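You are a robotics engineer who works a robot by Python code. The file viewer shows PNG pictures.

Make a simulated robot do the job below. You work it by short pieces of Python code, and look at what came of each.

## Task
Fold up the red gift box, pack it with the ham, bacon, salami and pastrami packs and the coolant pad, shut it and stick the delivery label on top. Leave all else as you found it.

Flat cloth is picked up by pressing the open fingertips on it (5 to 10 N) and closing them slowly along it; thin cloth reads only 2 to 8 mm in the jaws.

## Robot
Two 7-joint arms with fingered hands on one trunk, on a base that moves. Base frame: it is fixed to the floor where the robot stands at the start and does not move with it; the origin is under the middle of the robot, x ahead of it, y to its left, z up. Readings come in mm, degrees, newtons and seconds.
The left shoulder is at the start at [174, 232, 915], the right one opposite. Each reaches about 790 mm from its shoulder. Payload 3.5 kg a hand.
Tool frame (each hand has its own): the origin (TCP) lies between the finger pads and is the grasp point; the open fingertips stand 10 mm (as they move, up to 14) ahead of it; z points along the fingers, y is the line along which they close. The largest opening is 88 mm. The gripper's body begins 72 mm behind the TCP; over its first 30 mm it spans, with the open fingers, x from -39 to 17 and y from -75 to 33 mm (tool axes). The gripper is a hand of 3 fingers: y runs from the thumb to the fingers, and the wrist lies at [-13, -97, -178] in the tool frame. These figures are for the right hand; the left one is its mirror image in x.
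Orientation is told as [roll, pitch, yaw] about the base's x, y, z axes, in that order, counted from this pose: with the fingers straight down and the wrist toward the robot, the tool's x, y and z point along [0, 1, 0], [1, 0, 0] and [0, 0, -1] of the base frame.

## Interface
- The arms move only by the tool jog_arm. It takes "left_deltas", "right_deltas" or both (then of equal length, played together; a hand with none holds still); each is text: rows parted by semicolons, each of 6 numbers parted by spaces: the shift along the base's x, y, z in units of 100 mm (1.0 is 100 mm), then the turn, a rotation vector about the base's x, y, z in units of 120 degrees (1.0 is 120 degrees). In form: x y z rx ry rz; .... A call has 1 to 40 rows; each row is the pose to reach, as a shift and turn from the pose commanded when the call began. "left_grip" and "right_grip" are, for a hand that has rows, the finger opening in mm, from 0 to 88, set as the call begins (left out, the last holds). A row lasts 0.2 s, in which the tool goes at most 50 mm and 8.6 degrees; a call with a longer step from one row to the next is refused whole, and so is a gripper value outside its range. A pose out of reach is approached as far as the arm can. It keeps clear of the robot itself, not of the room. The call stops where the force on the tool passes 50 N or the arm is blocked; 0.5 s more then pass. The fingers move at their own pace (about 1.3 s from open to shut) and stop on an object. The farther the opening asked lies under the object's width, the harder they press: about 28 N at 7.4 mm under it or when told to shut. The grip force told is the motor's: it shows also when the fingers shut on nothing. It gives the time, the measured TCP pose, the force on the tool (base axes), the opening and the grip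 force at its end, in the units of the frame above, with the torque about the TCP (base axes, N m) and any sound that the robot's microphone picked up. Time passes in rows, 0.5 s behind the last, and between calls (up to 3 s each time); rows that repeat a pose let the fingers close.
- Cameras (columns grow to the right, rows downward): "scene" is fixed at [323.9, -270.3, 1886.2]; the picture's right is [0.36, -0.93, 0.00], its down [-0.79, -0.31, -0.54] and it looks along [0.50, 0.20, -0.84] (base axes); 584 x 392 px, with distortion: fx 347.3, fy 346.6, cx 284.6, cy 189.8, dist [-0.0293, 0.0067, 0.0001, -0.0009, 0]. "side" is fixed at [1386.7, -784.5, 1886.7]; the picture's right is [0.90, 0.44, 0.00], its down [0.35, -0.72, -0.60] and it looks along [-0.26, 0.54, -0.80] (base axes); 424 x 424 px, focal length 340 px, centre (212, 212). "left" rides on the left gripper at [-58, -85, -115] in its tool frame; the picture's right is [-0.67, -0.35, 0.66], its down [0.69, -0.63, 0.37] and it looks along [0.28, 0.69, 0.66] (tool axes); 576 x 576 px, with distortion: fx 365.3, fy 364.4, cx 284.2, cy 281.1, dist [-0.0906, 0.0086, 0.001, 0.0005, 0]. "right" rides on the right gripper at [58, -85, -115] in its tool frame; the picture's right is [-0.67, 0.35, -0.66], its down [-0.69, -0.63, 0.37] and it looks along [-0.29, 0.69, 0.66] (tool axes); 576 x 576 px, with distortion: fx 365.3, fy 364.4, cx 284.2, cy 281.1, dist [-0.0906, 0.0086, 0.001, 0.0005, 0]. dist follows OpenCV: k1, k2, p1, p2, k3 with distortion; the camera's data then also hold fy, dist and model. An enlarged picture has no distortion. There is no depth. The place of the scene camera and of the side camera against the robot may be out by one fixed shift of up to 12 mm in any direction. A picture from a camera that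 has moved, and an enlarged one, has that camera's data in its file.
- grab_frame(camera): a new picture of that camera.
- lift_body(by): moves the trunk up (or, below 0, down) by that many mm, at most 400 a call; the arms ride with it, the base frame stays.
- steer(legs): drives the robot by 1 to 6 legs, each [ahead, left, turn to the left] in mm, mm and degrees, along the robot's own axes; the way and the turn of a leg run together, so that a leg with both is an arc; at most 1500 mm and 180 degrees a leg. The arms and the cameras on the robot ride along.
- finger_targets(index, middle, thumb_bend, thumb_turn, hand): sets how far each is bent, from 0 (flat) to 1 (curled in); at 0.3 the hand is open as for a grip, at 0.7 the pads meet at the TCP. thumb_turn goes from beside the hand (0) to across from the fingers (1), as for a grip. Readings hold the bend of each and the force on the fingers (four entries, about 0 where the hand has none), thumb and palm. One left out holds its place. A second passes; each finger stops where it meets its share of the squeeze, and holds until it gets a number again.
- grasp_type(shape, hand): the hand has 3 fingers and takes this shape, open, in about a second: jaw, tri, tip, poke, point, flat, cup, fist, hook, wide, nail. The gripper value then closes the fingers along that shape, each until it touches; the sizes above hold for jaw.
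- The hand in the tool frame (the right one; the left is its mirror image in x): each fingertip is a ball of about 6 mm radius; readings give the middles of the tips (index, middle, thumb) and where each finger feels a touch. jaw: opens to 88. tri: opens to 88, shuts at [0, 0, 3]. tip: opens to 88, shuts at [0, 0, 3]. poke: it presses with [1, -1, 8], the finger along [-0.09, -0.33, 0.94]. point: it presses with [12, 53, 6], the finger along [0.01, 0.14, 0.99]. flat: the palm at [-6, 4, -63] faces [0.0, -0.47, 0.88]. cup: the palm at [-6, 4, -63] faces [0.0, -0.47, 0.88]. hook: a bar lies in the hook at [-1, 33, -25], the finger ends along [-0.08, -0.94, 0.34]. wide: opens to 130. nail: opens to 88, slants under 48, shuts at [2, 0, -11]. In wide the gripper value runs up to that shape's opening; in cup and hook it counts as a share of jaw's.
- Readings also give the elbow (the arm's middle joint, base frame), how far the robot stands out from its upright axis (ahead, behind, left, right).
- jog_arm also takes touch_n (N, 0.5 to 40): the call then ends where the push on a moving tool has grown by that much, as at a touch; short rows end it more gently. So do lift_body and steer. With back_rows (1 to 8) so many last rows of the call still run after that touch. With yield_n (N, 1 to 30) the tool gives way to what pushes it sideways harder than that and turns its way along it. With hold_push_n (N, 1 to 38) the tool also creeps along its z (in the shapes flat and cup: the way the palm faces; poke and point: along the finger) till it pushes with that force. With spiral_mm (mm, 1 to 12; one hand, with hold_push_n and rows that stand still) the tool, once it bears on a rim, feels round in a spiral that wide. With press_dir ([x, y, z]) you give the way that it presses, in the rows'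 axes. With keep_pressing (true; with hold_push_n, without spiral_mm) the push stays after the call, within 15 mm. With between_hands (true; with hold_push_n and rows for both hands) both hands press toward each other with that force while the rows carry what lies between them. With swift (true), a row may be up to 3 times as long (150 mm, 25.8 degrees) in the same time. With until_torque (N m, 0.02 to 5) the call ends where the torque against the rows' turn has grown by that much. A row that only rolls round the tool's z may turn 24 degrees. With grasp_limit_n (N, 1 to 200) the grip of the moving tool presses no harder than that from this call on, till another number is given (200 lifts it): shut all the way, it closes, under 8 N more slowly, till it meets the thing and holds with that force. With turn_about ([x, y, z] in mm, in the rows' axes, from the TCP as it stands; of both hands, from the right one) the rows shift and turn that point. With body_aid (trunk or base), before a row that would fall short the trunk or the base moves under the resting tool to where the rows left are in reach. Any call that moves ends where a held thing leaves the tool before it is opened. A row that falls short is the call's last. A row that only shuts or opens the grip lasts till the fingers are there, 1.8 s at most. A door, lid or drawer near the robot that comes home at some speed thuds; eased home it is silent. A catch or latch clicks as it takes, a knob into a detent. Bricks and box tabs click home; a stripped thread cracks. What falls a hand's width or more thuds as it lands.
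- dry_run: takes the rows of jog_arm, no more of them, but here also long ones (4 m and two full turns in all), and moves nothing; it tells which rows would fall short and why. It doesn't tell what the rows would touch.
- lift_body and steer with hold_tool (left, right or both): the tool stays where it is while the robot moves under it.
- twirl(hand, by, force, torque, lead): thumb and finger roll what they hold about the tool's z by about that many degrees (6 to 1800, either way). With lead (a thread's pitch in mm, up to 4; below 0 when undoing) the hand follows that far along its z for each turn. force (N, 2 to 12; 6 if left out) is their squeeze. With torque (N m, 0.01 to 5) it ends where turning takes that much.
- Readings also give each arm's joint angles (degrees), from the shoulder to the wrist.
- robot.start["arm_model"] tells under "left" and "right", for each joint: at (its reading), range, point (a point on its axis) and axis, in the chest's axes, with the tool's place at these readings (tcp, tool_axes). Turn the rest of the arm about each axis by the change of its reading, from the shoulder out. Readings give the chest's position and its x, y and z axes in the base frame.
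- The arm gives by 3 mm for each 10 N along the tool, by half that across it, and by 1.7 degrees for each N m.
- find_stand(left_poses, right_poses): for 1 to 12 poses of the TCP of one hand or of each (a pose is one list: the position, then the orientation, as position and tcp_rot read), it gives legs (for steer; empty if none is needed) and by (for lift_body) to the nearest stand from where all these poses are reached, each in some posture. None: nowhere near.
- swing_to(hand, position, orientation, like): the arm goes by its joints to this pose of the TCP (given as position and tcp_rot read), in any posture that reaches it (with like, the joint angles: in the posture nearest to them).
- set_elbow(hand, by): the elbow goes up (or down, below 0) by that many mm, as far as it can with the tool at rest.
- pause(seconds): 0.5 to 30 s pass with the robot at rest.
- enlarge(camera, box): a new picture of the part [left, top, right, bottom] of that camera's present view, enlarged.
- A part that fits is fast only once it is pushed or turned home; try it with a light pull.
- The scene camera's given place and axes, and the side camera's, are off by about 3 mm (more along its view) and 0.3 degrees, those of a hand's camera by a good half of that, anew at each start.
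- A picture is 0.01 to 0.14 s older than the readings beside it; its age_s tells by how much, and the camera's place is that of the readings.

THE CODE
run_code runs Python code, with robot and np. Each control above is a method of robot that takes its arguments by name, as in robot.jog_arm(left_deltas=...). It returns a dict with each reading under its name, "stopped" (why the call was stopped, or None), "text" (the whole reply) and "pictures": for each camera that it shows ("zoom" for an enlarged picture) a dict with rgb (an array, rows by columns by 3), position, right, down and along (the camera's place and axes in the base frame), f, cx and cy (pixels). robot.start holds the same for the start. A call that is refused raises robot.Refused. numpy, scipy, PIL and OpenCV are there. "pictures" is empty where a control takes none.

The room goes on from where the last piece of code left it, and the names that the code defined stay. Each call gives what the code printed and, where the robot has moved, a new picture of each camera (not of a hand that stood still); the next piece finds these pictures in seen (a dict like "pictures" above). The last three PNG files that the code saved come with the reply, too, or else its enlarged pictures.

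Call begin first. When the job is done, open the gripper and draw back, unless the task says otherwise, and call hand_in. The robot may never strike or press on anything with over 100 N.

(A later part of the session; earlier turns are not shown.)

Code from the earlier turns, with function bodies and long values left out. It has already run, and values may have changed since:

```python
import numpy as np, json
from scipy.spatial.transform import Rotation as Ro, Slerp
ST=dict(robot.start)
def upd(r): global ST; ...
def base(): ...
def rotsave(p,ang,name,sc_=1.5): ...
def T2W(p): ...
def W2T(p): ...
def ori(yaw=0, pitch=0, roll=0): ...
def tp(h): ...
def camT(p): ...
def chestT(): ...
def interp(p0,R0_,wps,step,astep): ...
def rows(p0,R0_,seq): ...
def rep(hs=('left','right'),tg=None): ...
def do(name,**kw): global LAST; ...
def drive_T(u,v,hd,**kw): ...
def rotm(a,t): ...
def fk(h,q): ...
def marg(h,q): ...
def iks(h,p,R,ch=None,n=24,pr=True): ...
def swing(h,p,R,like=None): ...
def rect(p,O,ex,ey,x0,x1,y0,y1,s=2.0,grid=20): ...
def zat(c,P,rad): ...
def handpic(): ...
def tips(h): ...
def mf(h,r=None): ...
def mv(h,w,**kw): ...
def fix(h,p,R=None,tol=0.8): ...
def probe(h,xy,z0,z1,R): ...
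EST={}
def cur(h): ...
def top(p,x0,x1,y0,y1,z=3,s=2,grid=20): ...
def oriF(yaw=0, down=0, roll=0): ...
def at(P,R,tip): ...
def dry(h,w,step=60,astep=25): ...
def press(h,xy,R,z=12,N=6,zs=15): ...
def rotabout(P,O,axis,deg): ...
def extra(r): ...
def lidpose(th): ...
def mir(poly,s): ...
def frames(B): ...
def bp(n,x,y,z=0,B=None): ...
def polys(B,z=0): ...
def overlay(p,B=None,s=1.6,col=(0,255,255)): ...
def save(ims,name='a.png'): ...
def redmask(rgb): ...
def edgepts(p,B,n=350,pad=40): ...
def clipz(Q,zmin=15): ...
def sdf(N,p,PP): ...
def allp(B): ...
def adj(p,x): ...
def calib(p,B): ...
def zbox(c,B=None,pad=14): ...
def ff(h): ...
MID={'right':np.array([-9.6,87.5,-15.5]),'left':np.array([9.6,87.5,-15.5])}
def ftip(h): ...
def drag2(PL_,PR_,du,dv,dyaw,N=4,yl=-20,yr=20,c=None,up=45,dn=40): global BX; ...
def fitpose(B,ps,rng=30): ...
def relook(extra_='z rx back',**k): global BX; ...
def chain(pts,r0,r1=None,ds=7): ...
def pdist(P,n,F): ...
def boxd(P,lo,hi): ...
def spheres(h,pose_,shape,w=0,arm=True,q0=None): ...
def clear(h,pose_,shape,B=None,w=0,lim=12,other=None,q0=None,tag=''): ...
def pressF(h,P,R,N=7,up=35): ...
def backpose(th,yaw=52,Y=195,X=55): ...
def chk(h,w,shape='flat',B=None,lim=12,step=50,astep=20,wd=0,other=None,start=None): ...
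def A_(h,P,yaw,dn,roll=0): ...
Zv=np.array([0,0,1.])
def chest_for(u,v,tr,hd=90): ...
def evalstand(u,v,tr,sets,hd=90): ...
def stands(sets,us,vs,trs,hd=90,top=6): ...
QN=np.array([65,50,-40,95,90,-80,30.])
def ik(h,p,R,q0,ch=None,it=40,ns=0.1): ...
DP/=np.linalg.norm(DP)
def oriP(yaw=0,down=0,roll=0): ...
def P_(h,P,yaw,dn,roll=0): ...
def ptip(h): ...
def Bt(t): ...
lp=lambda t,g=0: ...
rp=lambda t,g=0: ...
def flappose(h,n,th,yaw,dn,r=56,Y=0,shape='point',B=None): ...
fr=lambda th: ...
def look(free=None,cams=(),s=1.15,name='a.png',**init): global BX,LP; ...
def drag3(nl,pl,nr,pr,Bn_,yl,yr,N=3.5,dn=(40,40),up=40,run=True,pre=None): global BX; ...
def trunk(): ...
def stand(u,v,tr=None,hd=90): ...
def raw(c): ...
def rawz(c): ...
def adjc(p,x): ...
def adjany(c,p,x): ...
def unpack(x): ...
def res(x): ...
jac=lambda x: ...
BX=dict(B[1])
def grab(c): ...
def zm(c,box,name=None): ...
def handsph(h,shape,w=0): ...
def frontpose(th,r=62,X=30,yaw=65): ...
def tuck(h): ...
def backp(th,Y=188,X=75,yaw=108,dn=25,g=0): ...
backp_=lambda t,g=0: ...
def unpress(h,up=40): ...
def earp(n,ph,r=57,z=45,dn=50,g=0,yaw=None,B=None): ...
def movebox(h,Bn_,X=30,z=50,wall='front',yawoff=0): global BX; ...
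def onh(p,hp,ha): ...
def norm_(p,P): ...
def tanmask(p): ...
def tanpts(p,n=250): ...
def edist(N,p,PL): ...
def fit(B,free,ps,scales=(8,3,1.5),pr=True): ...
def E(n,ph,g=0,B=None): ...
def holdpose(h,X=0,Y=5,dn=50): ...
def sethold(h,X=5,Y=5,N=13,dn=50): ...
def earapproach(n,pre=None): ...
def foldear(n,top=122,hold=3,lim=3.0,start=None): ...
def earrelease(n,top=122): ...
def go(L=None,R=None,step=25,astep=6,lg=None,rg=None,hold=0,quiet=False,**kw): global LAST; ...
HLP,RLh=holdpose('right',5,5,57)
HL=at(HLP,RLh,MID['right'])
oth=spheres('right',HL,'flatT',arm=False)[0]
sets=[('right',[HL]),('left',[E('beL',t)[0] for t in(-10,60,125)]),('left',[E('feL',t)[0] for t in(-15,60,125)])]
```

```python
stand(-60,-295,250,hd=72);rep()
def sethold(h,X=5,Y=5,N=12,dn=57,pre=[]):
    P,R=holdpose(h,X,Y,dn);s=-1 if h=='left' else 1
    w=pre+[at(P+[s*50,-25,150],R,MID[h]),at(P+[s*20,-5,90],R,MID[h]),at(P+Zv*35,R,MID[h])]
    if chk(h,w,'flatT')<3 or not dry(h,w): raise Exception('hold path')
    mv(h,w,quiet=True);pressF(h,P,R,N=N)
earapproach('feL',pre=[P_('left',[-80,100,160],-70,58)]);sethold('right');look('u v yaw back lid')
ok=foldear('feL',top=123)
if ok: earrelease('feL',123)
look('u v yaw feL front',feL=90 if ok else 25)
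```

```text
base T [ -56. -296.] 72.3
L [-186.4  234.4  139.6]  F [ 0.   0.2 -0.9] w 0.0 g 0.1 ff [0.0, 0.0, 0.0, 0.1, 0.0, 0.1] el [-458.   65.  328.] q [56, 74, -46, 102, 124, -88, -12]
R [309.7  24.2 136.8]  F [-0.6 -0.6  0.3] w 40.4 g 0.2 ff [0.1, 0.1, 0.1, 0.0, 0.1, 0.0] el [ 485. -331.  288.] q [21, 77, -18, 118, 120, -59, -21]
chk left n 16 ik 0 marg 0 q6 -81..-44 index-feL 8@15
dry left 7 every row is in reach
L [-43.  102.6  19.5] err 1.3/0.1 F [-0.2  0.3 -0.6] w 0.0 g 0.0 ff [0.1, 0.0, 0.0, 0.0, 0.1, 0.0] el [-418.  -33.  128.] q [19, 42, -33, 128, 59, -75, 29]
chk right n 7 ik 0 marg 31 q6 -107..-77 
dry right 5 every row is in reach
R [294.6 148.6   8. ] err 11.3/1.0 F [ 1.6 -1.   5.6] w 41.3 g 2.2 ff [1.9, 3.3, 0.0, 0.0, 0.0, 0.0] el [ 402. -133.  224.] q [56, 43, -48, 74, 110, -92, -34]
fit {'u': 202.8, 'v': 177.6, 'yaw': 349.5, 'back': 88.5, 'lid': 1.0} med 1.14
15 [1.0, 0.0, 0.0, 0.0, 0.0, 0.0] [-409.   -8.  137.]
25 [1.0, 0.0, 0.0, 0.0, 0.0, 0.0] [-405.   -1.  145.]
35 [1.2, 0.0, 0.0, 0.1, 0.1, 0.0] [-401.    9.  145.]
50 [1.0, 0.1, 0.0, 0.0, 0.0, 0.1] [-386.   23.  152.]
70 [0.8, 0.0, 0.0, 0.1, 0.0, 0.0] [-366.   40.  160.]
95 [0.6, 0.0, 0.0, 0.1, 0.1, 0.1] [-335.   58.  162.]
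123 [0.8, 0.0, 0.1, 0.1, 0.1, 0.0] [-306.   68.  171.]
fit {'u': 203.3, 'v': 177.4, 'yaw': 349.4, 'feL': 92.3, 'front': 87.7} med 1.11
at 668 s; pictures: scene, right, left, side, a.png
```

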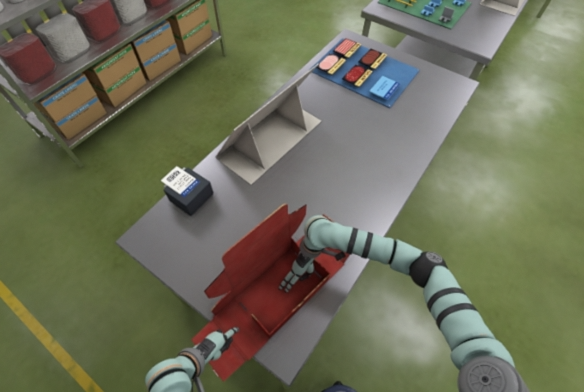

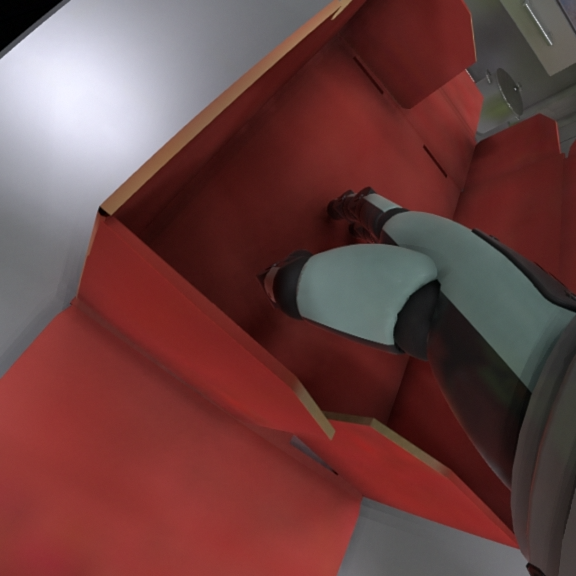

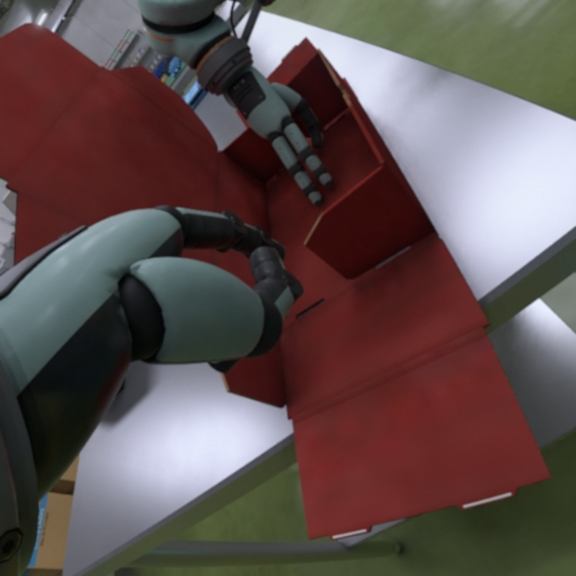

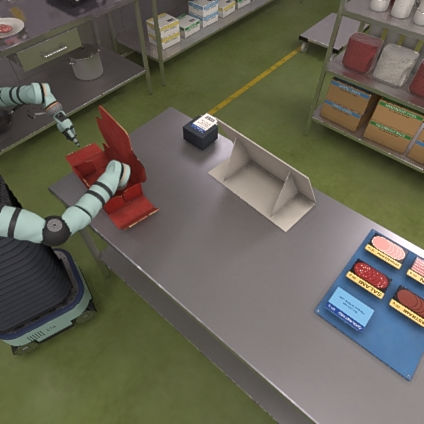

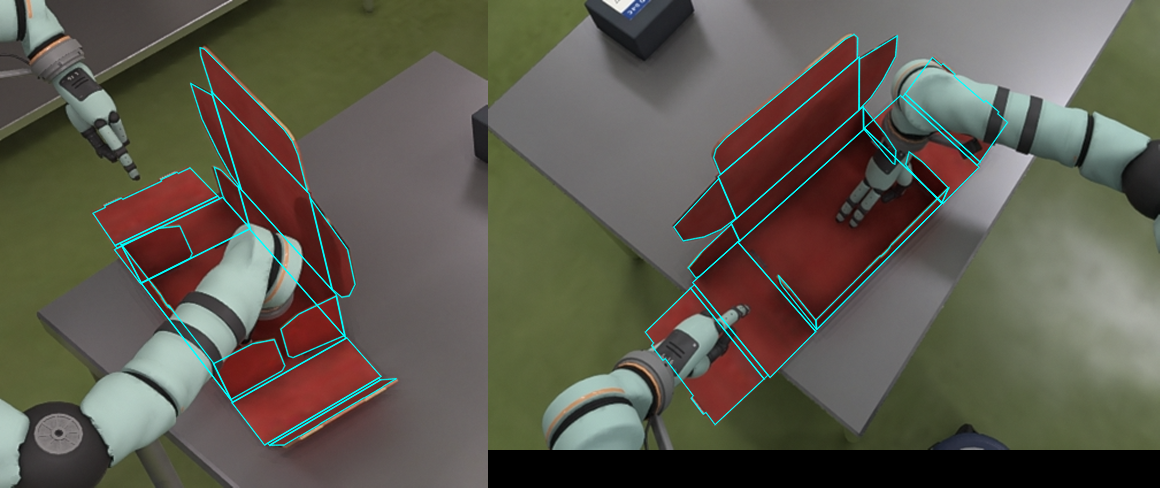

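```python
earapproach('beL',pre=[(tp('left')[0]+[-70,30,10],None)])
ok=foldear('beL',top=121)
if ok: earrelease('beL',121)
look('u v yaw beL feL back lid front',beL=92 if ok else 25,cams=['left']);rep()
```

```text
chk left n 17 ik 0 marg 24 q6 -104..-76 index-beL 8@16; thumb-beL 12@16
dry left 8 every row is in reach
L [ -5.6 327.2  20.2] err 1.5/0.3 F [ 0.2  0.6 -0.4] w 80.9 g 0.0 ff [0.0, 0.0, 0.0, 0.0, 0.1, 0.0] el [-247.  109.  225.] q [62, 27, -32, 41, 116, -88, -52]
15 [0.8, 0.0, 0.0, 0.0, 0.0, 0.0] [-283.   97.  202.]
25 [1.3, 0.0, 0.0, 0.0, 0.0, 0.0] [-293.   92.  196.]
35 [0.9, 0.1, 0.1, 0.0, 0.1, 0.0] [-307.   87.  193.]
50 [1.0, 0.0, 0.0, 0.1, 0.0, 0.0] [-315.   82.  185.]
70 [0.6, 0.1, 0.0, 0.0, 0.0, 0.1] [-319.   75.  180.]
95 [0.6, 0.0, 0.1, 0.0, 0.0, 0.0] [-314.   74.  175.]
121 [0.9, 0.0, 0.1, 0.1, 0.0, 0.0] [-298.   74.  170.]
fit {'u': 203.0, 'v': 176.8, 'yaw': 349.6, 'beL': 93.2, 'feL': 92.1, 'back': 87.9, 'lid': 1.6, 'front': 87.8} med 1.46
L [-19.3 227.1 106.2]  F [0.5 0.  0. ] w 80.5 g 0.1 ff [0.0, 0.0, 0.1, 0.1, 0.1, 0.0] el [-365.   83.  220.] q [49, 46, -34, 96, 108, -79, -12]
R [289.7 150.    7. ]  F [-2.3  1.2 13.6] w 40.5 g 6.4 ff [0.3, 12.9, 0.0, 0.0, 0.0, 0.0] el [ 398. -137.  226.] q [55, 43, -47, 74, 111, -91, -35]
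at 691 s; pictures: scene, left, side, a.png, b.png
```

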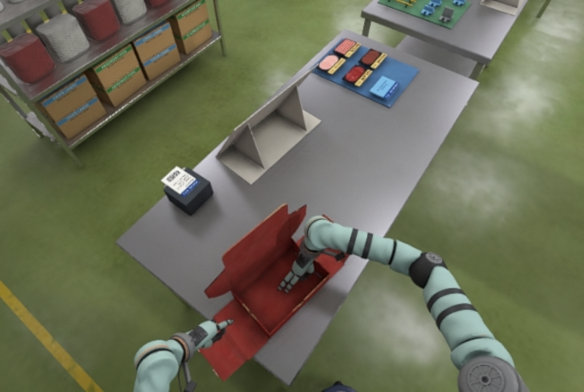

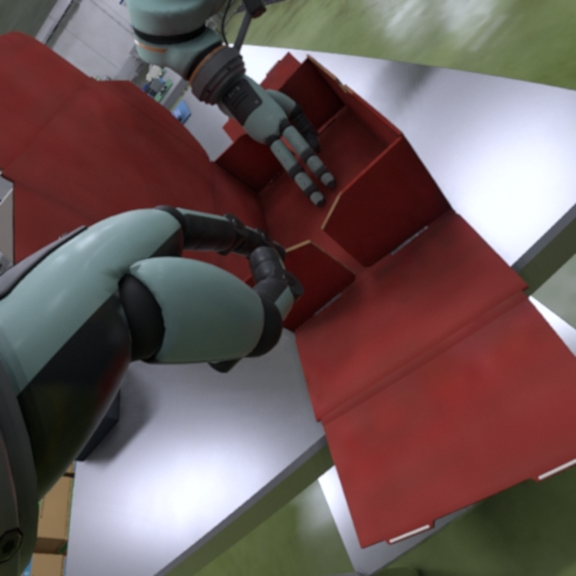

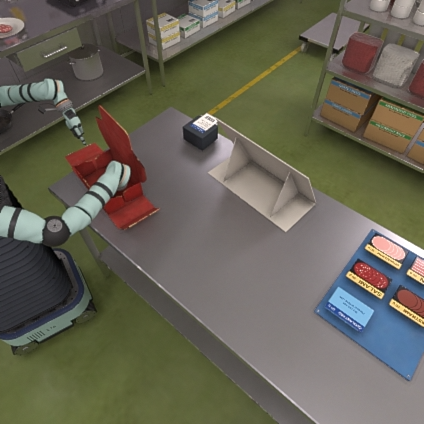

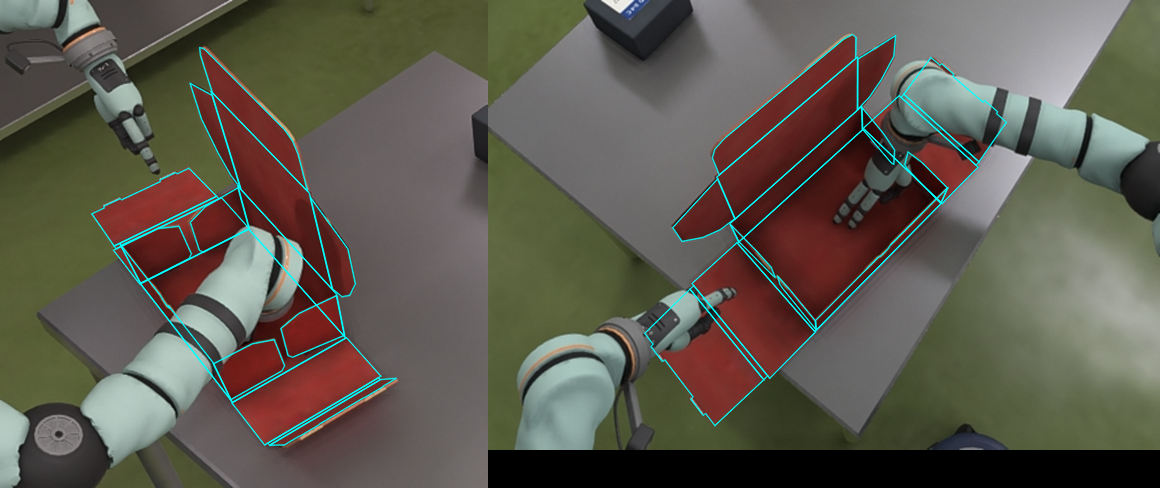

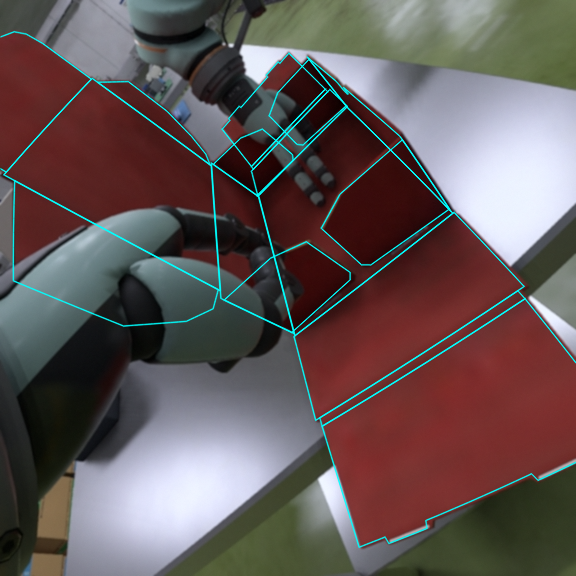

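```python
def sideB(n,th,ps,B=None): return dict(B or BX,**{'out'+n:th,'str'+n:ps/2,'in'+n:ps/2})
def sidep(n,th,ps,X,dn,yaw=80,Y=0,g=0,h=None,roll=0):
    s=1 if n=='R' else -1;h=h or('right' if s>0 else 'left');Bq=sideB(n,th,ps)
    P=bp(('out' if X<203 else 'in')+n,s*X,Y,-8-g,Bq);return P_(h,P,(yaw if h=='right' else -yaw)+BX['yaw']-360,dn,roll),Bq
def raiseL(th): return sidep('L',th,0,np.interp(th,[0,12,35],[255,238,188]),np.interp(th,[0,12,35,90],[-12,-4,18,35]),yaw=72,Y=10)
def rollL(ps): return sidep('L',90,ps,207+52,np.interp(ps,[0,50,110],[20,35,62]),yaw=75,Y=20)
oth=spheres('right',tp('right'),'flatT',arm=False)[0];q=None
for th in(-10,0,12,25,35,60,90):
    x,Bq=raiseL(th);q=clear('left',x,'point',Bq if th>0 else BX,other=oth,q0=q,tag=th,lim=9);print('     ',q.round())
for ps in(0,30,60,90,115):
    x,Bq=rollL(ps);q=clear('left',x,'point',Bq,other=oth,q0=q,tag=ps,lim=9);print('     ',q.round())
clear('right',tp('right'),'flatT',Bq)
```

```text
-10 l ik 43 m5 
      [  35.   11.   19.   19.  159. -117.  -93.]
0 l ik 26 m2 index-inL -3
      [  43.   14.   31.    4.  152. -126.  -93.]
12 l ik 15 m0 index-inL -3
      [  47.   15.   35.    2.  139. -120.  -95.]
25 l ik 61 m0 index-inL -3; index-strL -1
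      [  51.   15.   33.    2.  127. -109.  -97.]
35 l ik 89 m0 index-outL -3; index-strL -2
      [  55.   15.   30.    2.  117. -100.  -96.]
60 l ik 120 m0 index-outL -2; index-strL 1
      [ 60.  15.  27.   2. 110. -95. -91.]
90 l ik 142 m0 index-outL -1; index-strL 4
      [ 67.  12.  21.   2. 100. -87. -83.]
0 l ik 130 m0 index-inL -1
      [ 68.  14.  32.   2. 108. -99. -83.]
30 l ik 140 m0 index-inL 1
      [ 74.  12.  26.   2.  99. -91. -78.]
60 l ik 140 m0 index-inL 2
      [ 78.   9.  18.   2.  90. -84. -69.]
90 l ik 131 m0 index-inL 2; arm-wL 7
      [ 83.   5.   9.   2.  79. -80. -56.]
115 l ik 118 m0 index-inL 3; middle-strL 0; middle-inL 0; thumb-inL 8; arm-wL -16
      [ 84.   2.   3.   2.  73. -79. -47.]
 r ik 0 m53 index-base -3; index-table 0; middle-base -7; middle-table -4
at 691 s; pictures: none, as the robot has not moved
```

```python
_ik=ik
def ik(h,p,R,q0,ch=None,it=40,ns=0.1):
    q0=np.array(q0,float);q0[3]=max(q0[3],35);r=_ik(h,p,R,q0,ch,it,ns)
    if r[1]>3:
        r2=_ik(h,p,R,QN,ch,45,ns)
        if r2[1]<r[1]-2:return r2
    return r
def inner(n,ps,Y=-15,r=58,g=0,yaw=82):
    return sidep(n,90,ps,207+r,np.interp(ps,[90,135,180],[55,52,48]),yaw=yaw,Y=Y,g=g,h='right' if n=='L' else 'left')
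sets=[('right',[tp('right')]),('left',[raiseL(t)[0] for t in(-12,0,12,35,90)]+[rollL(t)[0] for t in(0,50,110)]),('right',[inner('L',t)[0] for t in(100,140,180)])]
for hd in(72,90):
    print(hd);stands(sets,[-60,40,140],[-310,-370],[90,160,230],hd=hd,top=3)
for ps in(100,135,160,180): x,Bq=inner('L',ps);clear('right',x,'point',Bq,tag=ps)
```

```text
72
((-60, -310, 90), [(31, 99), (13, 72), (31, 83)])
((-60, -370, 90), [(32, 99), (13, 80), (32, 89)])
((-60, -310, 160), [(42, 98), (10, 76), (38, 82)])
90
((-60, -370, 90), [(26, 98), (19, 77), (25, 83)])
((-60, -310, 90), [(24, 85), (18, 69), (23, 76)])
((40, -370, 90), [(34, 96), (12, 91), (32, 72)])
100 r ik 0 m43 index-inL 2
135 r ik 0 m45 index-inL 0
160 r ik 0 m46 cam-front 2; index-inL -1
180 r ik 0 m48 cam-front -10; index-inL -2; index-feL 0
at 691 s; pictures: none, as the robot has not moved
```

```python
unpress('right',30)
go(R=[A_('right',ftip('right')+[15,-10,100],75,57),A_('right',[330,60,300],65,45)],L=P_('left',[-170,170,200],-75,40),step=25,quiet=True)
stand(-60,-350,105,hd=82);look('u v yaw back lid');rep()
p0=raiseL(-12)[0];d=p0[1]@DP
wl=[P_('left',[-170,170,20],-80,10),(p0[0]-d*90-Zv*5,p0[1]),p0]
a=chk('left',wl,'point');ok=dry('left',wl+[raiseL(t)[0] for t in(0,35,90)]+[rollL(t)[0] for t in(0,50,110)],100)
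if a>3 and ok: go(L=wl);sethold('right',X=10,Y=5,N=13);look('u v yaw')
```

```text
base T [ -61. -348.] 81.9
fit {'u': 212.5, 'v': 174.3, 'yaw': 349.6, 'back': 87.9, 'lid': 1.3} med 0.97
L [-299.5   80.1   32.1]  F [ 0.1  0.3 -0.7] w 80.5 g 0.1 ff [0.0, 0.0, 0.0, 0.1, 0.0, 0.0] el [-569. -236.   79.] q [-14, 64, 37, 132, 133, -64, -26]
R [344.6  29.6 148.3]  F [-0.  -0.2 -0.3] w 40.6 g 0.1 ff [0.0, 0.1, 0.1, 0.0, 0.0, 0.0] el [ 493. -233.  210.] q [37, 94, 9, 106, 164, -115, -9]
chk left n 8 ik 0 marg 7 q6 -111..-64 
dry left 13 every row is in reach
L [-44.2 241.7 -88.2] err 3.0/0.4 F [-1.1  0.3  0.4] w 80.5 g 0.0 ff [0.0, 0.0, 0.1, 0.0, 0.0, 0.0] el [-267.  -51.  -76.] q [43, 6, 13, 60, 147, -97, -72]
chk right n 6 ik 0 marg 2 q6 -129..-107 
dry right 5 every row is in reach
R [308.9 145.5  10.2] err 8.9/2.2 F [ 3.   0.  13.8] w 40.4 g 7.1 ff [0.1, 13.7, 0.0, 0.0, 0.0, 0.0] el [ 444. -117.  112.] q [59, 65, -20, 96, 131, -117, -8]
fit {'u': 212.4, 'v': 174.2, 'yaw': 349.6} med 1.28
at 712 s; pictures: scene, right, left, side, a.png
```

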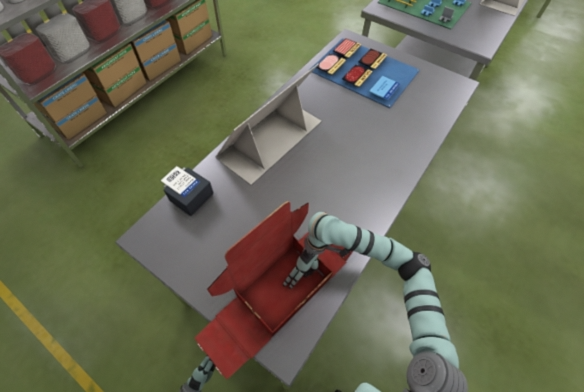

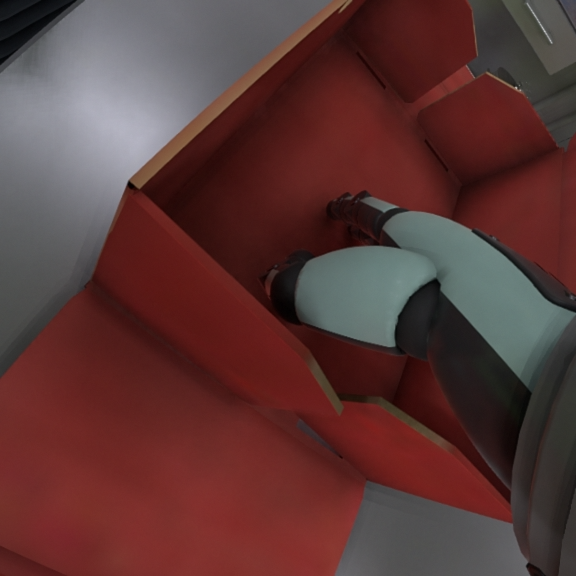

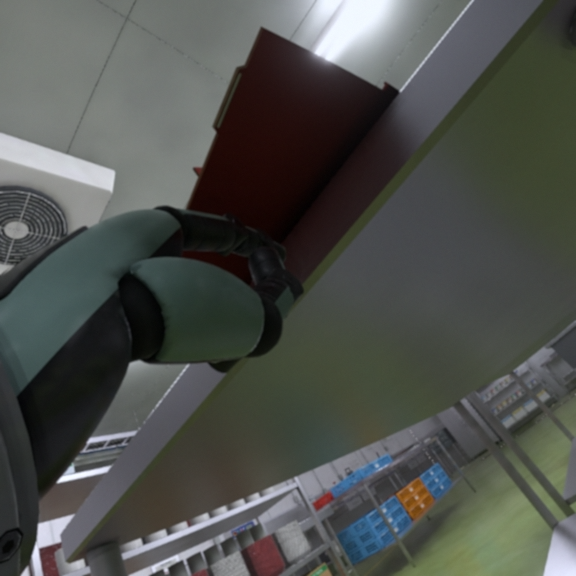

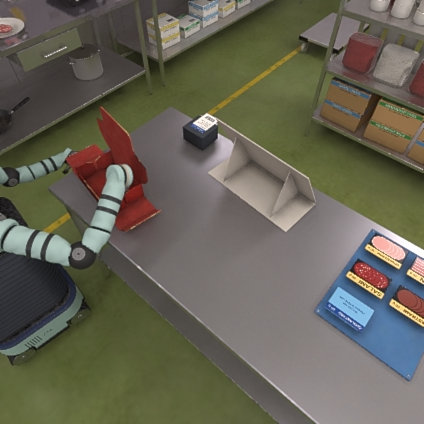

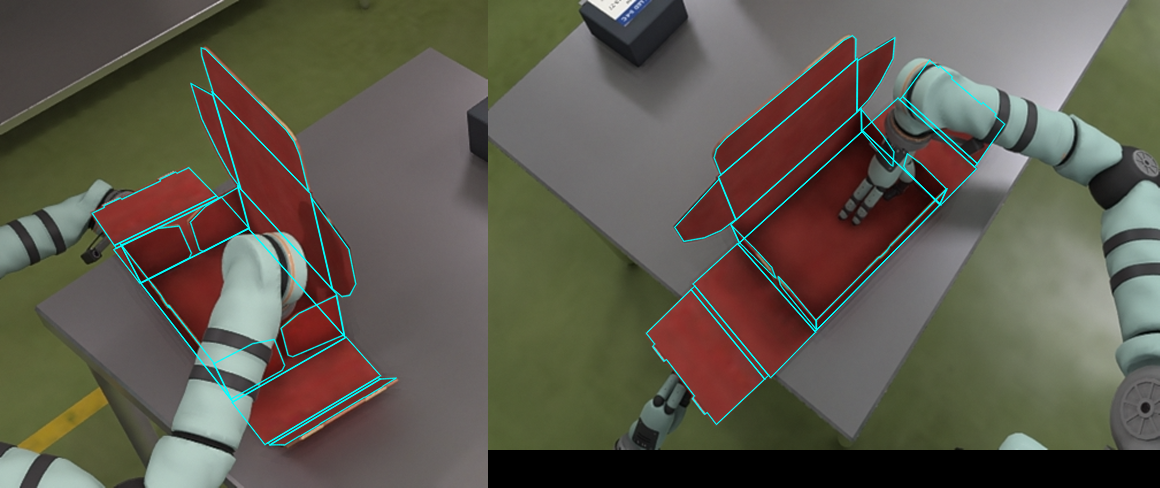

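```python
def sweep(h,fn,stops,a,lim=5,dstep=3):
    for b in stops:
        r=mv(h,[fn(t)[0] for t in np.linspace(a,b,int(abs(b-a)/dstep)+2)[1:]],step=14,astep=6,hold=1,quiet=True);a=b
        print(b,ff(h),mf(h),W2T(ST[h+'_elbow']).round())
        if max(ff(h))>lim or r['stopped'] or any('reach' in l for l in extra(r)): print('halt');return False
    return True
ok=sweep('left',raiseL,[5,15,35,60,80,90],-12)
look('u v yaw outL strL back lid',outL=85,strL=3,cams=['right'])
```

```text
5 [0.3, 0.0, 0.0, 0.0, 0.1, 0.1] [-0.27  0.24 -0.4 ] [-277.  -64.  -88.]
15 [1.0, 0.0, 0.0, 0.1, 0.1, 0.1] [-0.71  0.34 -0.5 ] [-297.  -64.  -82.]
35 [2.0, 0.1, 0.1, 0.1, 0.0, 0.1] [-1.58  0.11 -1.  ] [-322.  -30.  -62.]
60 [1.8, 0.1, 0.1, 0.0, 0.1, 0.0] [-1.62 -0.11 -1.4 ] [-330.    3.  -38.]
80 [1.4, 0.0, 0.0, 0.0, 0.0, 0.0] [-1.65 -0.01 -1.  ] [-329.   24.  -19.]
90 [3.9, 0.0, 0.0, 0.0, 0.1, 0.0] [-3.01  0.05  2.1 ] [-321.   37.   -4.]
fit {'u': 210.5, 'v': 175.6, 'yaw': 349.8, 'outL': 86.8, 'strL': 8.9, 'back': 88.4, 'lid': 0.8} med 1.84
at 725 s; pictures: scene, right, left, side, a.png, b.png
```

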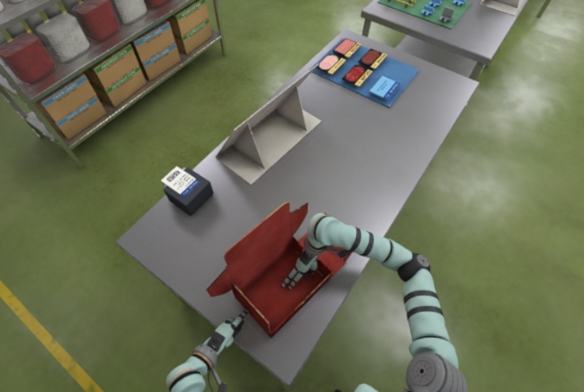

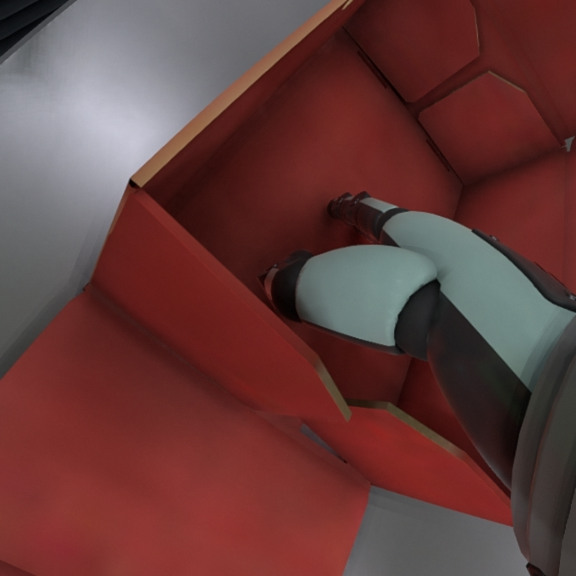

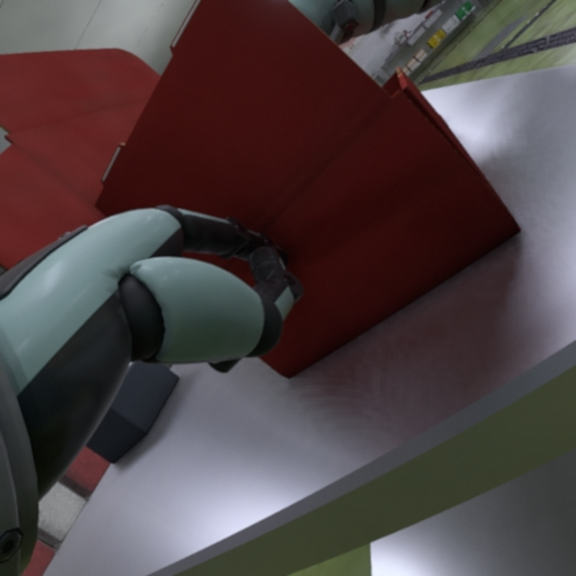

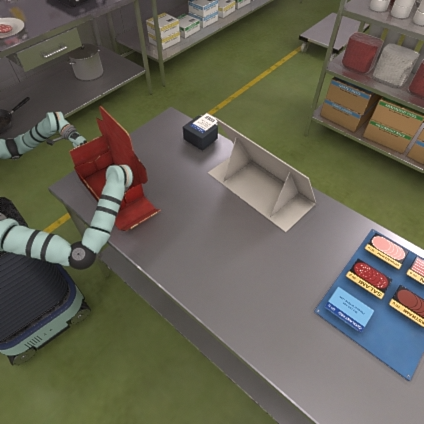

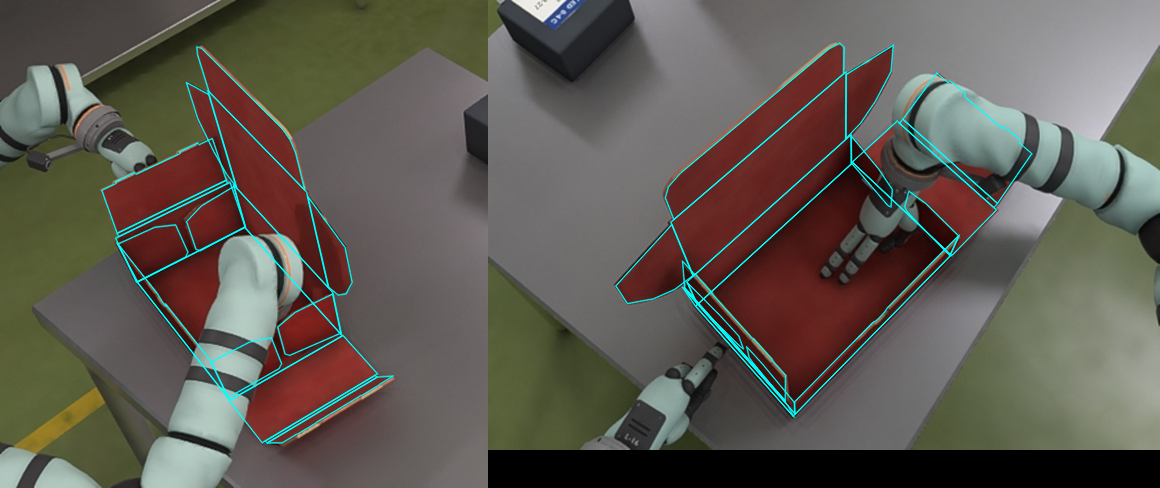

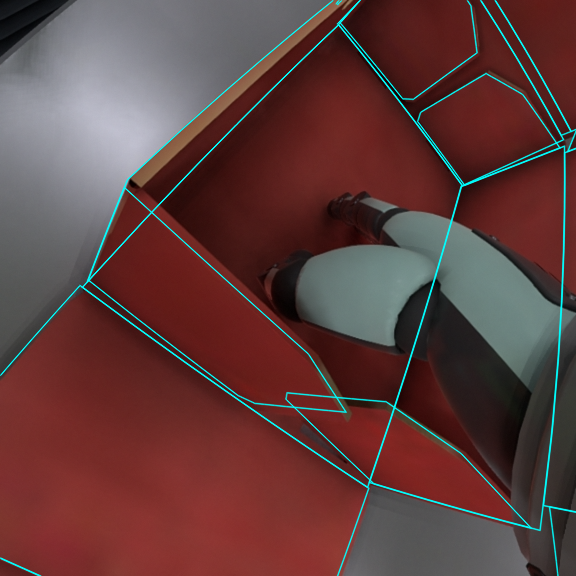

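```python
BX.update(u=212.6,v=174.2,yaw=349.6)
mv('left',[sidep('L',90,0,188,32,yaw=73,Y=12,g=8)[0],sidep('L',90,0,259,20,yaw=75,Y=20,g=12)[0],rollL(0)[0]],step=12,quiet=True)
ok=sweep('left',rollL,[25,50,75,95,110],0,lim=6,dstep=5)
look('u v yaw outL strL inL',outL=90,strL=55,inL=50)
save([grab('right')['rgb'],grab('left')['rgb']],'b.png')
```

```text
25 [1.8, 0.0, 0.0, 0.1, 0.0, 0.0] [-2.36  0.74  0.5 ] [-290.   59.   20.]
50 [1.7, 0.0, 0.0, 0.0, 0.0, 0.0] [-0.92 -0.03  1.2 ] [-282.   70.   38.]
75 [1.6, 0.1, 0.0, 0.0, 0.1, 0.0] [-1.63  1.13  1.5 ] [-270.   87.   74.]
95 [1.8, 0.0, 0.0, 0.1, 0.0, 0.0] [-0.82 -0.01  2.2 ] [-255.   99.  102.]
110 [1.7, 0.0, 0.0, 0.1, 0.1, 0.0] [0.91 2.09 2.1 ] [-249.  102.  117.]
fit {'u': 210.8, 'v': 175.2, 'yaw': 349.5, 'outL': 90.3, 'strL': 59.9, 'inL': 47.9} med 1.09
at 736 s; pictures: scene, left, side, a.png, b.png
```

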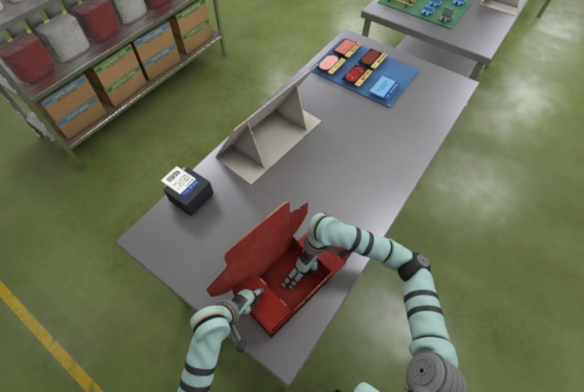

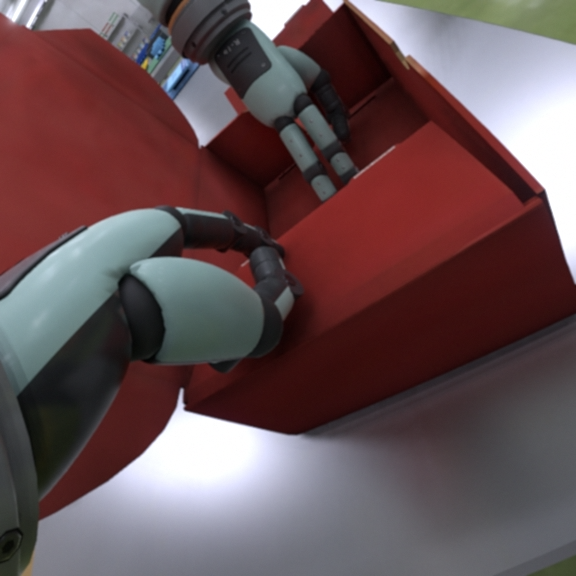

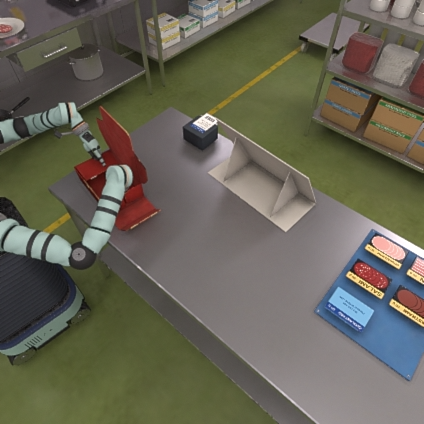

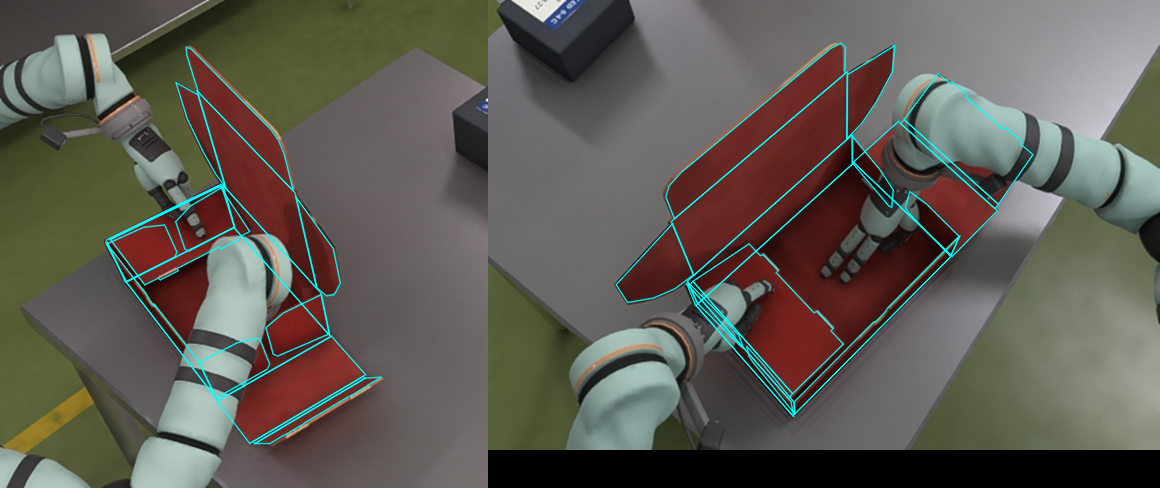

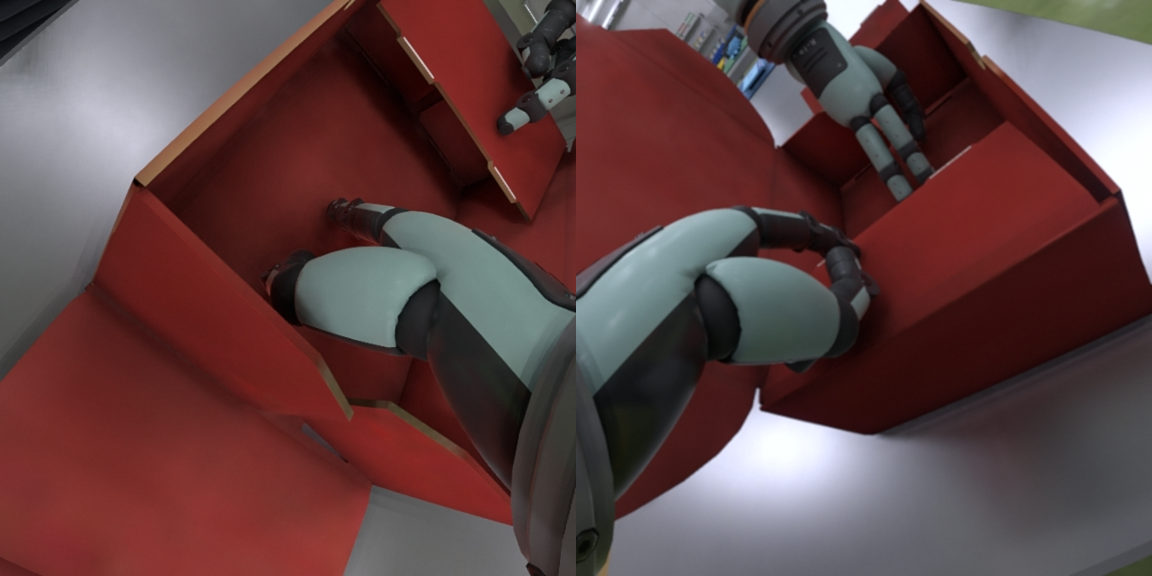

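```python
def innerF(n,ps,Y=-12,r=58,g=0,th=90):
    s=1 if n=='R' else -1;h='right' if n=='L' else 'left';Bq=sideB(n,th,ps)
    P=bp('in'+n,s*(207+r),Y,-8-g,Bq);return A_(h,P,(84 if h=='right' else -84)+BX['yaw']-360,np.interp(ps,[90,135,180],[48,50,52])),Bq
oth=spheres('left',tp('left'),'point')[0]
for ps in(108,135,160,180): x,Bq=innerF('L',ps);clear('right',x,'flatT',Bq,tag=ps,other=oth if ps<110 else None,lim=14)
p0=innerF('L',108,g=14)[0]
wr=[(tp('right')[0]+[0,0,8],None),(tp('right')[0]+[5,0,40],None),A_('right',bp('base',-10,-5,95),p0[1] is None or 84+BX['yaw']-360,50),p0]
a=chk('right',wr[1:],'flatT',other=oth,step=15,start=wr[0][:1]+(tp('right')[1],))
```

```text
108 r ik 0 m28 index-inL 5; middle-inL 0
135 r ik 0 m32 index-inL 7; middle-inL 0
160 r ik 0 m36 index-inL 7; middle-inL 0
180 r ik 0 m39 index-inL 6; index-feL 8; middle-inL 0; middle-feL 2
chk right n 11 ik 0 marg 20 q6 -116..-102 middle-base 12@0
at 736 s; pictures: none, as the robot has not moved
```

```python
go(R=wr,step=10);look('u v yaw outL strL inL')
ps0=BX['strL']+BX['inL'];print(ps0)
go(R=[innerF('L',ps0,g=10)[0],innerF('L',ps0+5)[0]],step=5,hold=2);print(ff('left'))
```

```text
R [240.8 138.3  74.8] err 8.6/2.6 F [-0.4  0.3  0.8] w 40.3 g 0.1 ff [0.0, 0.0, 0.1, 0.0, 0.0, 0.1] el [443. -91. 145.] q [70, 66, -24, 103, 138, -116, 7]
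fit {'u': 211.9, 'v': 174.8, 'yaw': 349.6, 'outL': 89.3, 'strL': 62.0, 'inL': 48.6} med 1.14
110.6
R [232.3 140.1  61.1] err 0.7/1.1 F [ 1.  -0.7  1.1] w 40.8 g 0.8 ff [0.0, 1.0, 0.1, 0.0, 0.0, 0.1] el [439. -94. 133.] q [68, 65, -24, 104, 135, -113, 6]
[0.0, 0.1, 0.0, 0.0, 0.0, 0.0]
at 741 s; pictures: scene, right, side, a.png
```

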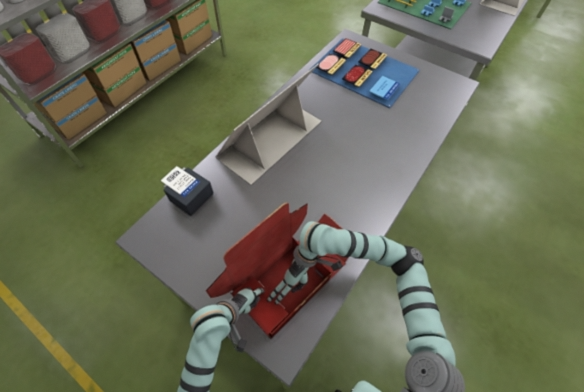

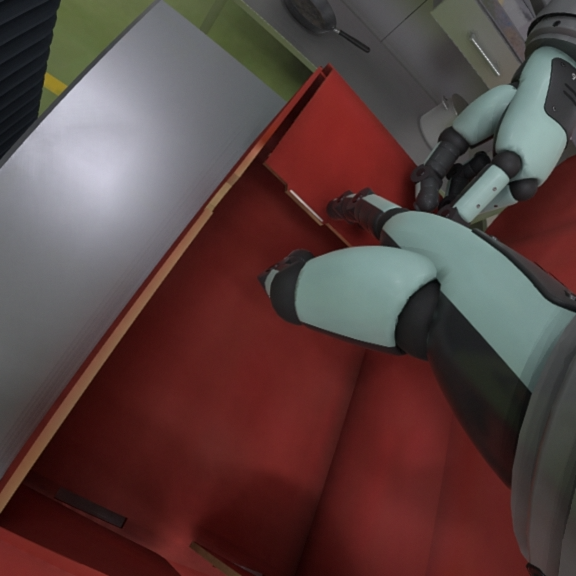

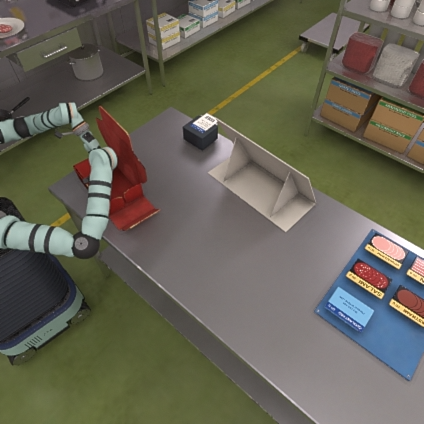

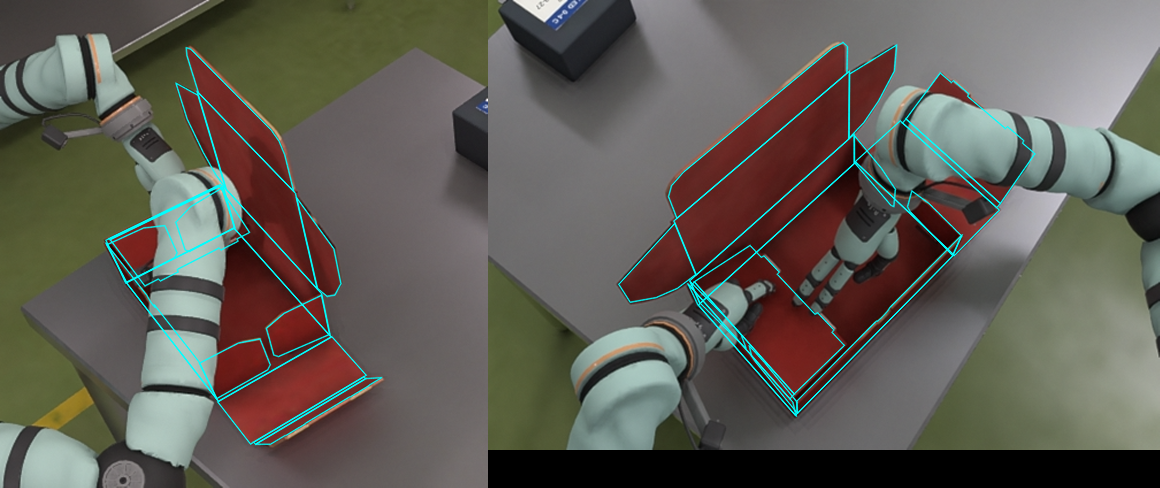

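```python
sup=lambda g,X=182:sidep('L',90,0,X,30,yaw=75,Y=-12,g=g)[0]
wl=[(tp('left')[0]+[-10,0,30],None),(sup(25)[0]+[0,0,50],sup(25)[1]),sup(25),sup(4)]
if chk('left',wl,'point',step=15,lim=10)>-1:
    go(L=wl,step=12,hold=1);print(ff('right'))
    iL=lambda ps:innerF('L',ps,r=56)
    for b,a in((130,116),(145,130),(158,145)):
        go(R=[iL(t)[0] for t in np.linspace(a,b,5)[1:]],step=10,hold=1,quiet=True);print(b,ff('right'),ff('left'),mf('right'),mf('left'))
    look('u v yaw outL strL inL',strL=80,inL=75);save([grab('right')['rgb'],grab('left')['rgb']],'b.png')
```

```text
chk left n 15 ik 0 marg 40 q6 -95..-70 index-outL 2@14; index-feL 8@14
L [ 30.7 196.8  29.1] err 3.6/0.4 F [-9.   3.   0.8] w 80.5 g 0.0 ff [9.7, 0.1, 0.0, 0.1, 0.1, 0.0] el [-326.   14.  -27.] q [53, 25, -16, 103, 99, -73, -13]
[3.7, 10.0, 0.0, 0.0, 0.0, 0.0]
130 [0.0, 2.5, 0.0, 0.0, 0.0, 0.1] [1.8, 0.1, 0.0, 0.0, 0.1, 0.0] [ 1.65  0.42 -1.9 ] [-2.21  0.16  0.9 ]
145 [1.8, 0.5, 0.0, 0.1, 0.0, 0.0] [1.8, 0.0, 0.0, 0.1, 0.0, 0.0] [ 2.77 -0.73 -0.6 ] [-1.29  0.6   0.3 ]
158 [2.4, 4.6, 0.0, 0.0, 0.0, 0.0] [2.4, 0.1, 0.0, 0.0, 0.1, 0.0] [ 2.25  1.3  -0.9 ] [-1.57 -0.3   0.7 ]
fit {'u': 211.9, 'v': 169.7, 'yaw': 348.5, 'outL': 81.9, 'strL': -40.6, 'inL': 20.4} med 3.30
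at 750 s; pictures: scene, right, left, side, a.png, b.png
```

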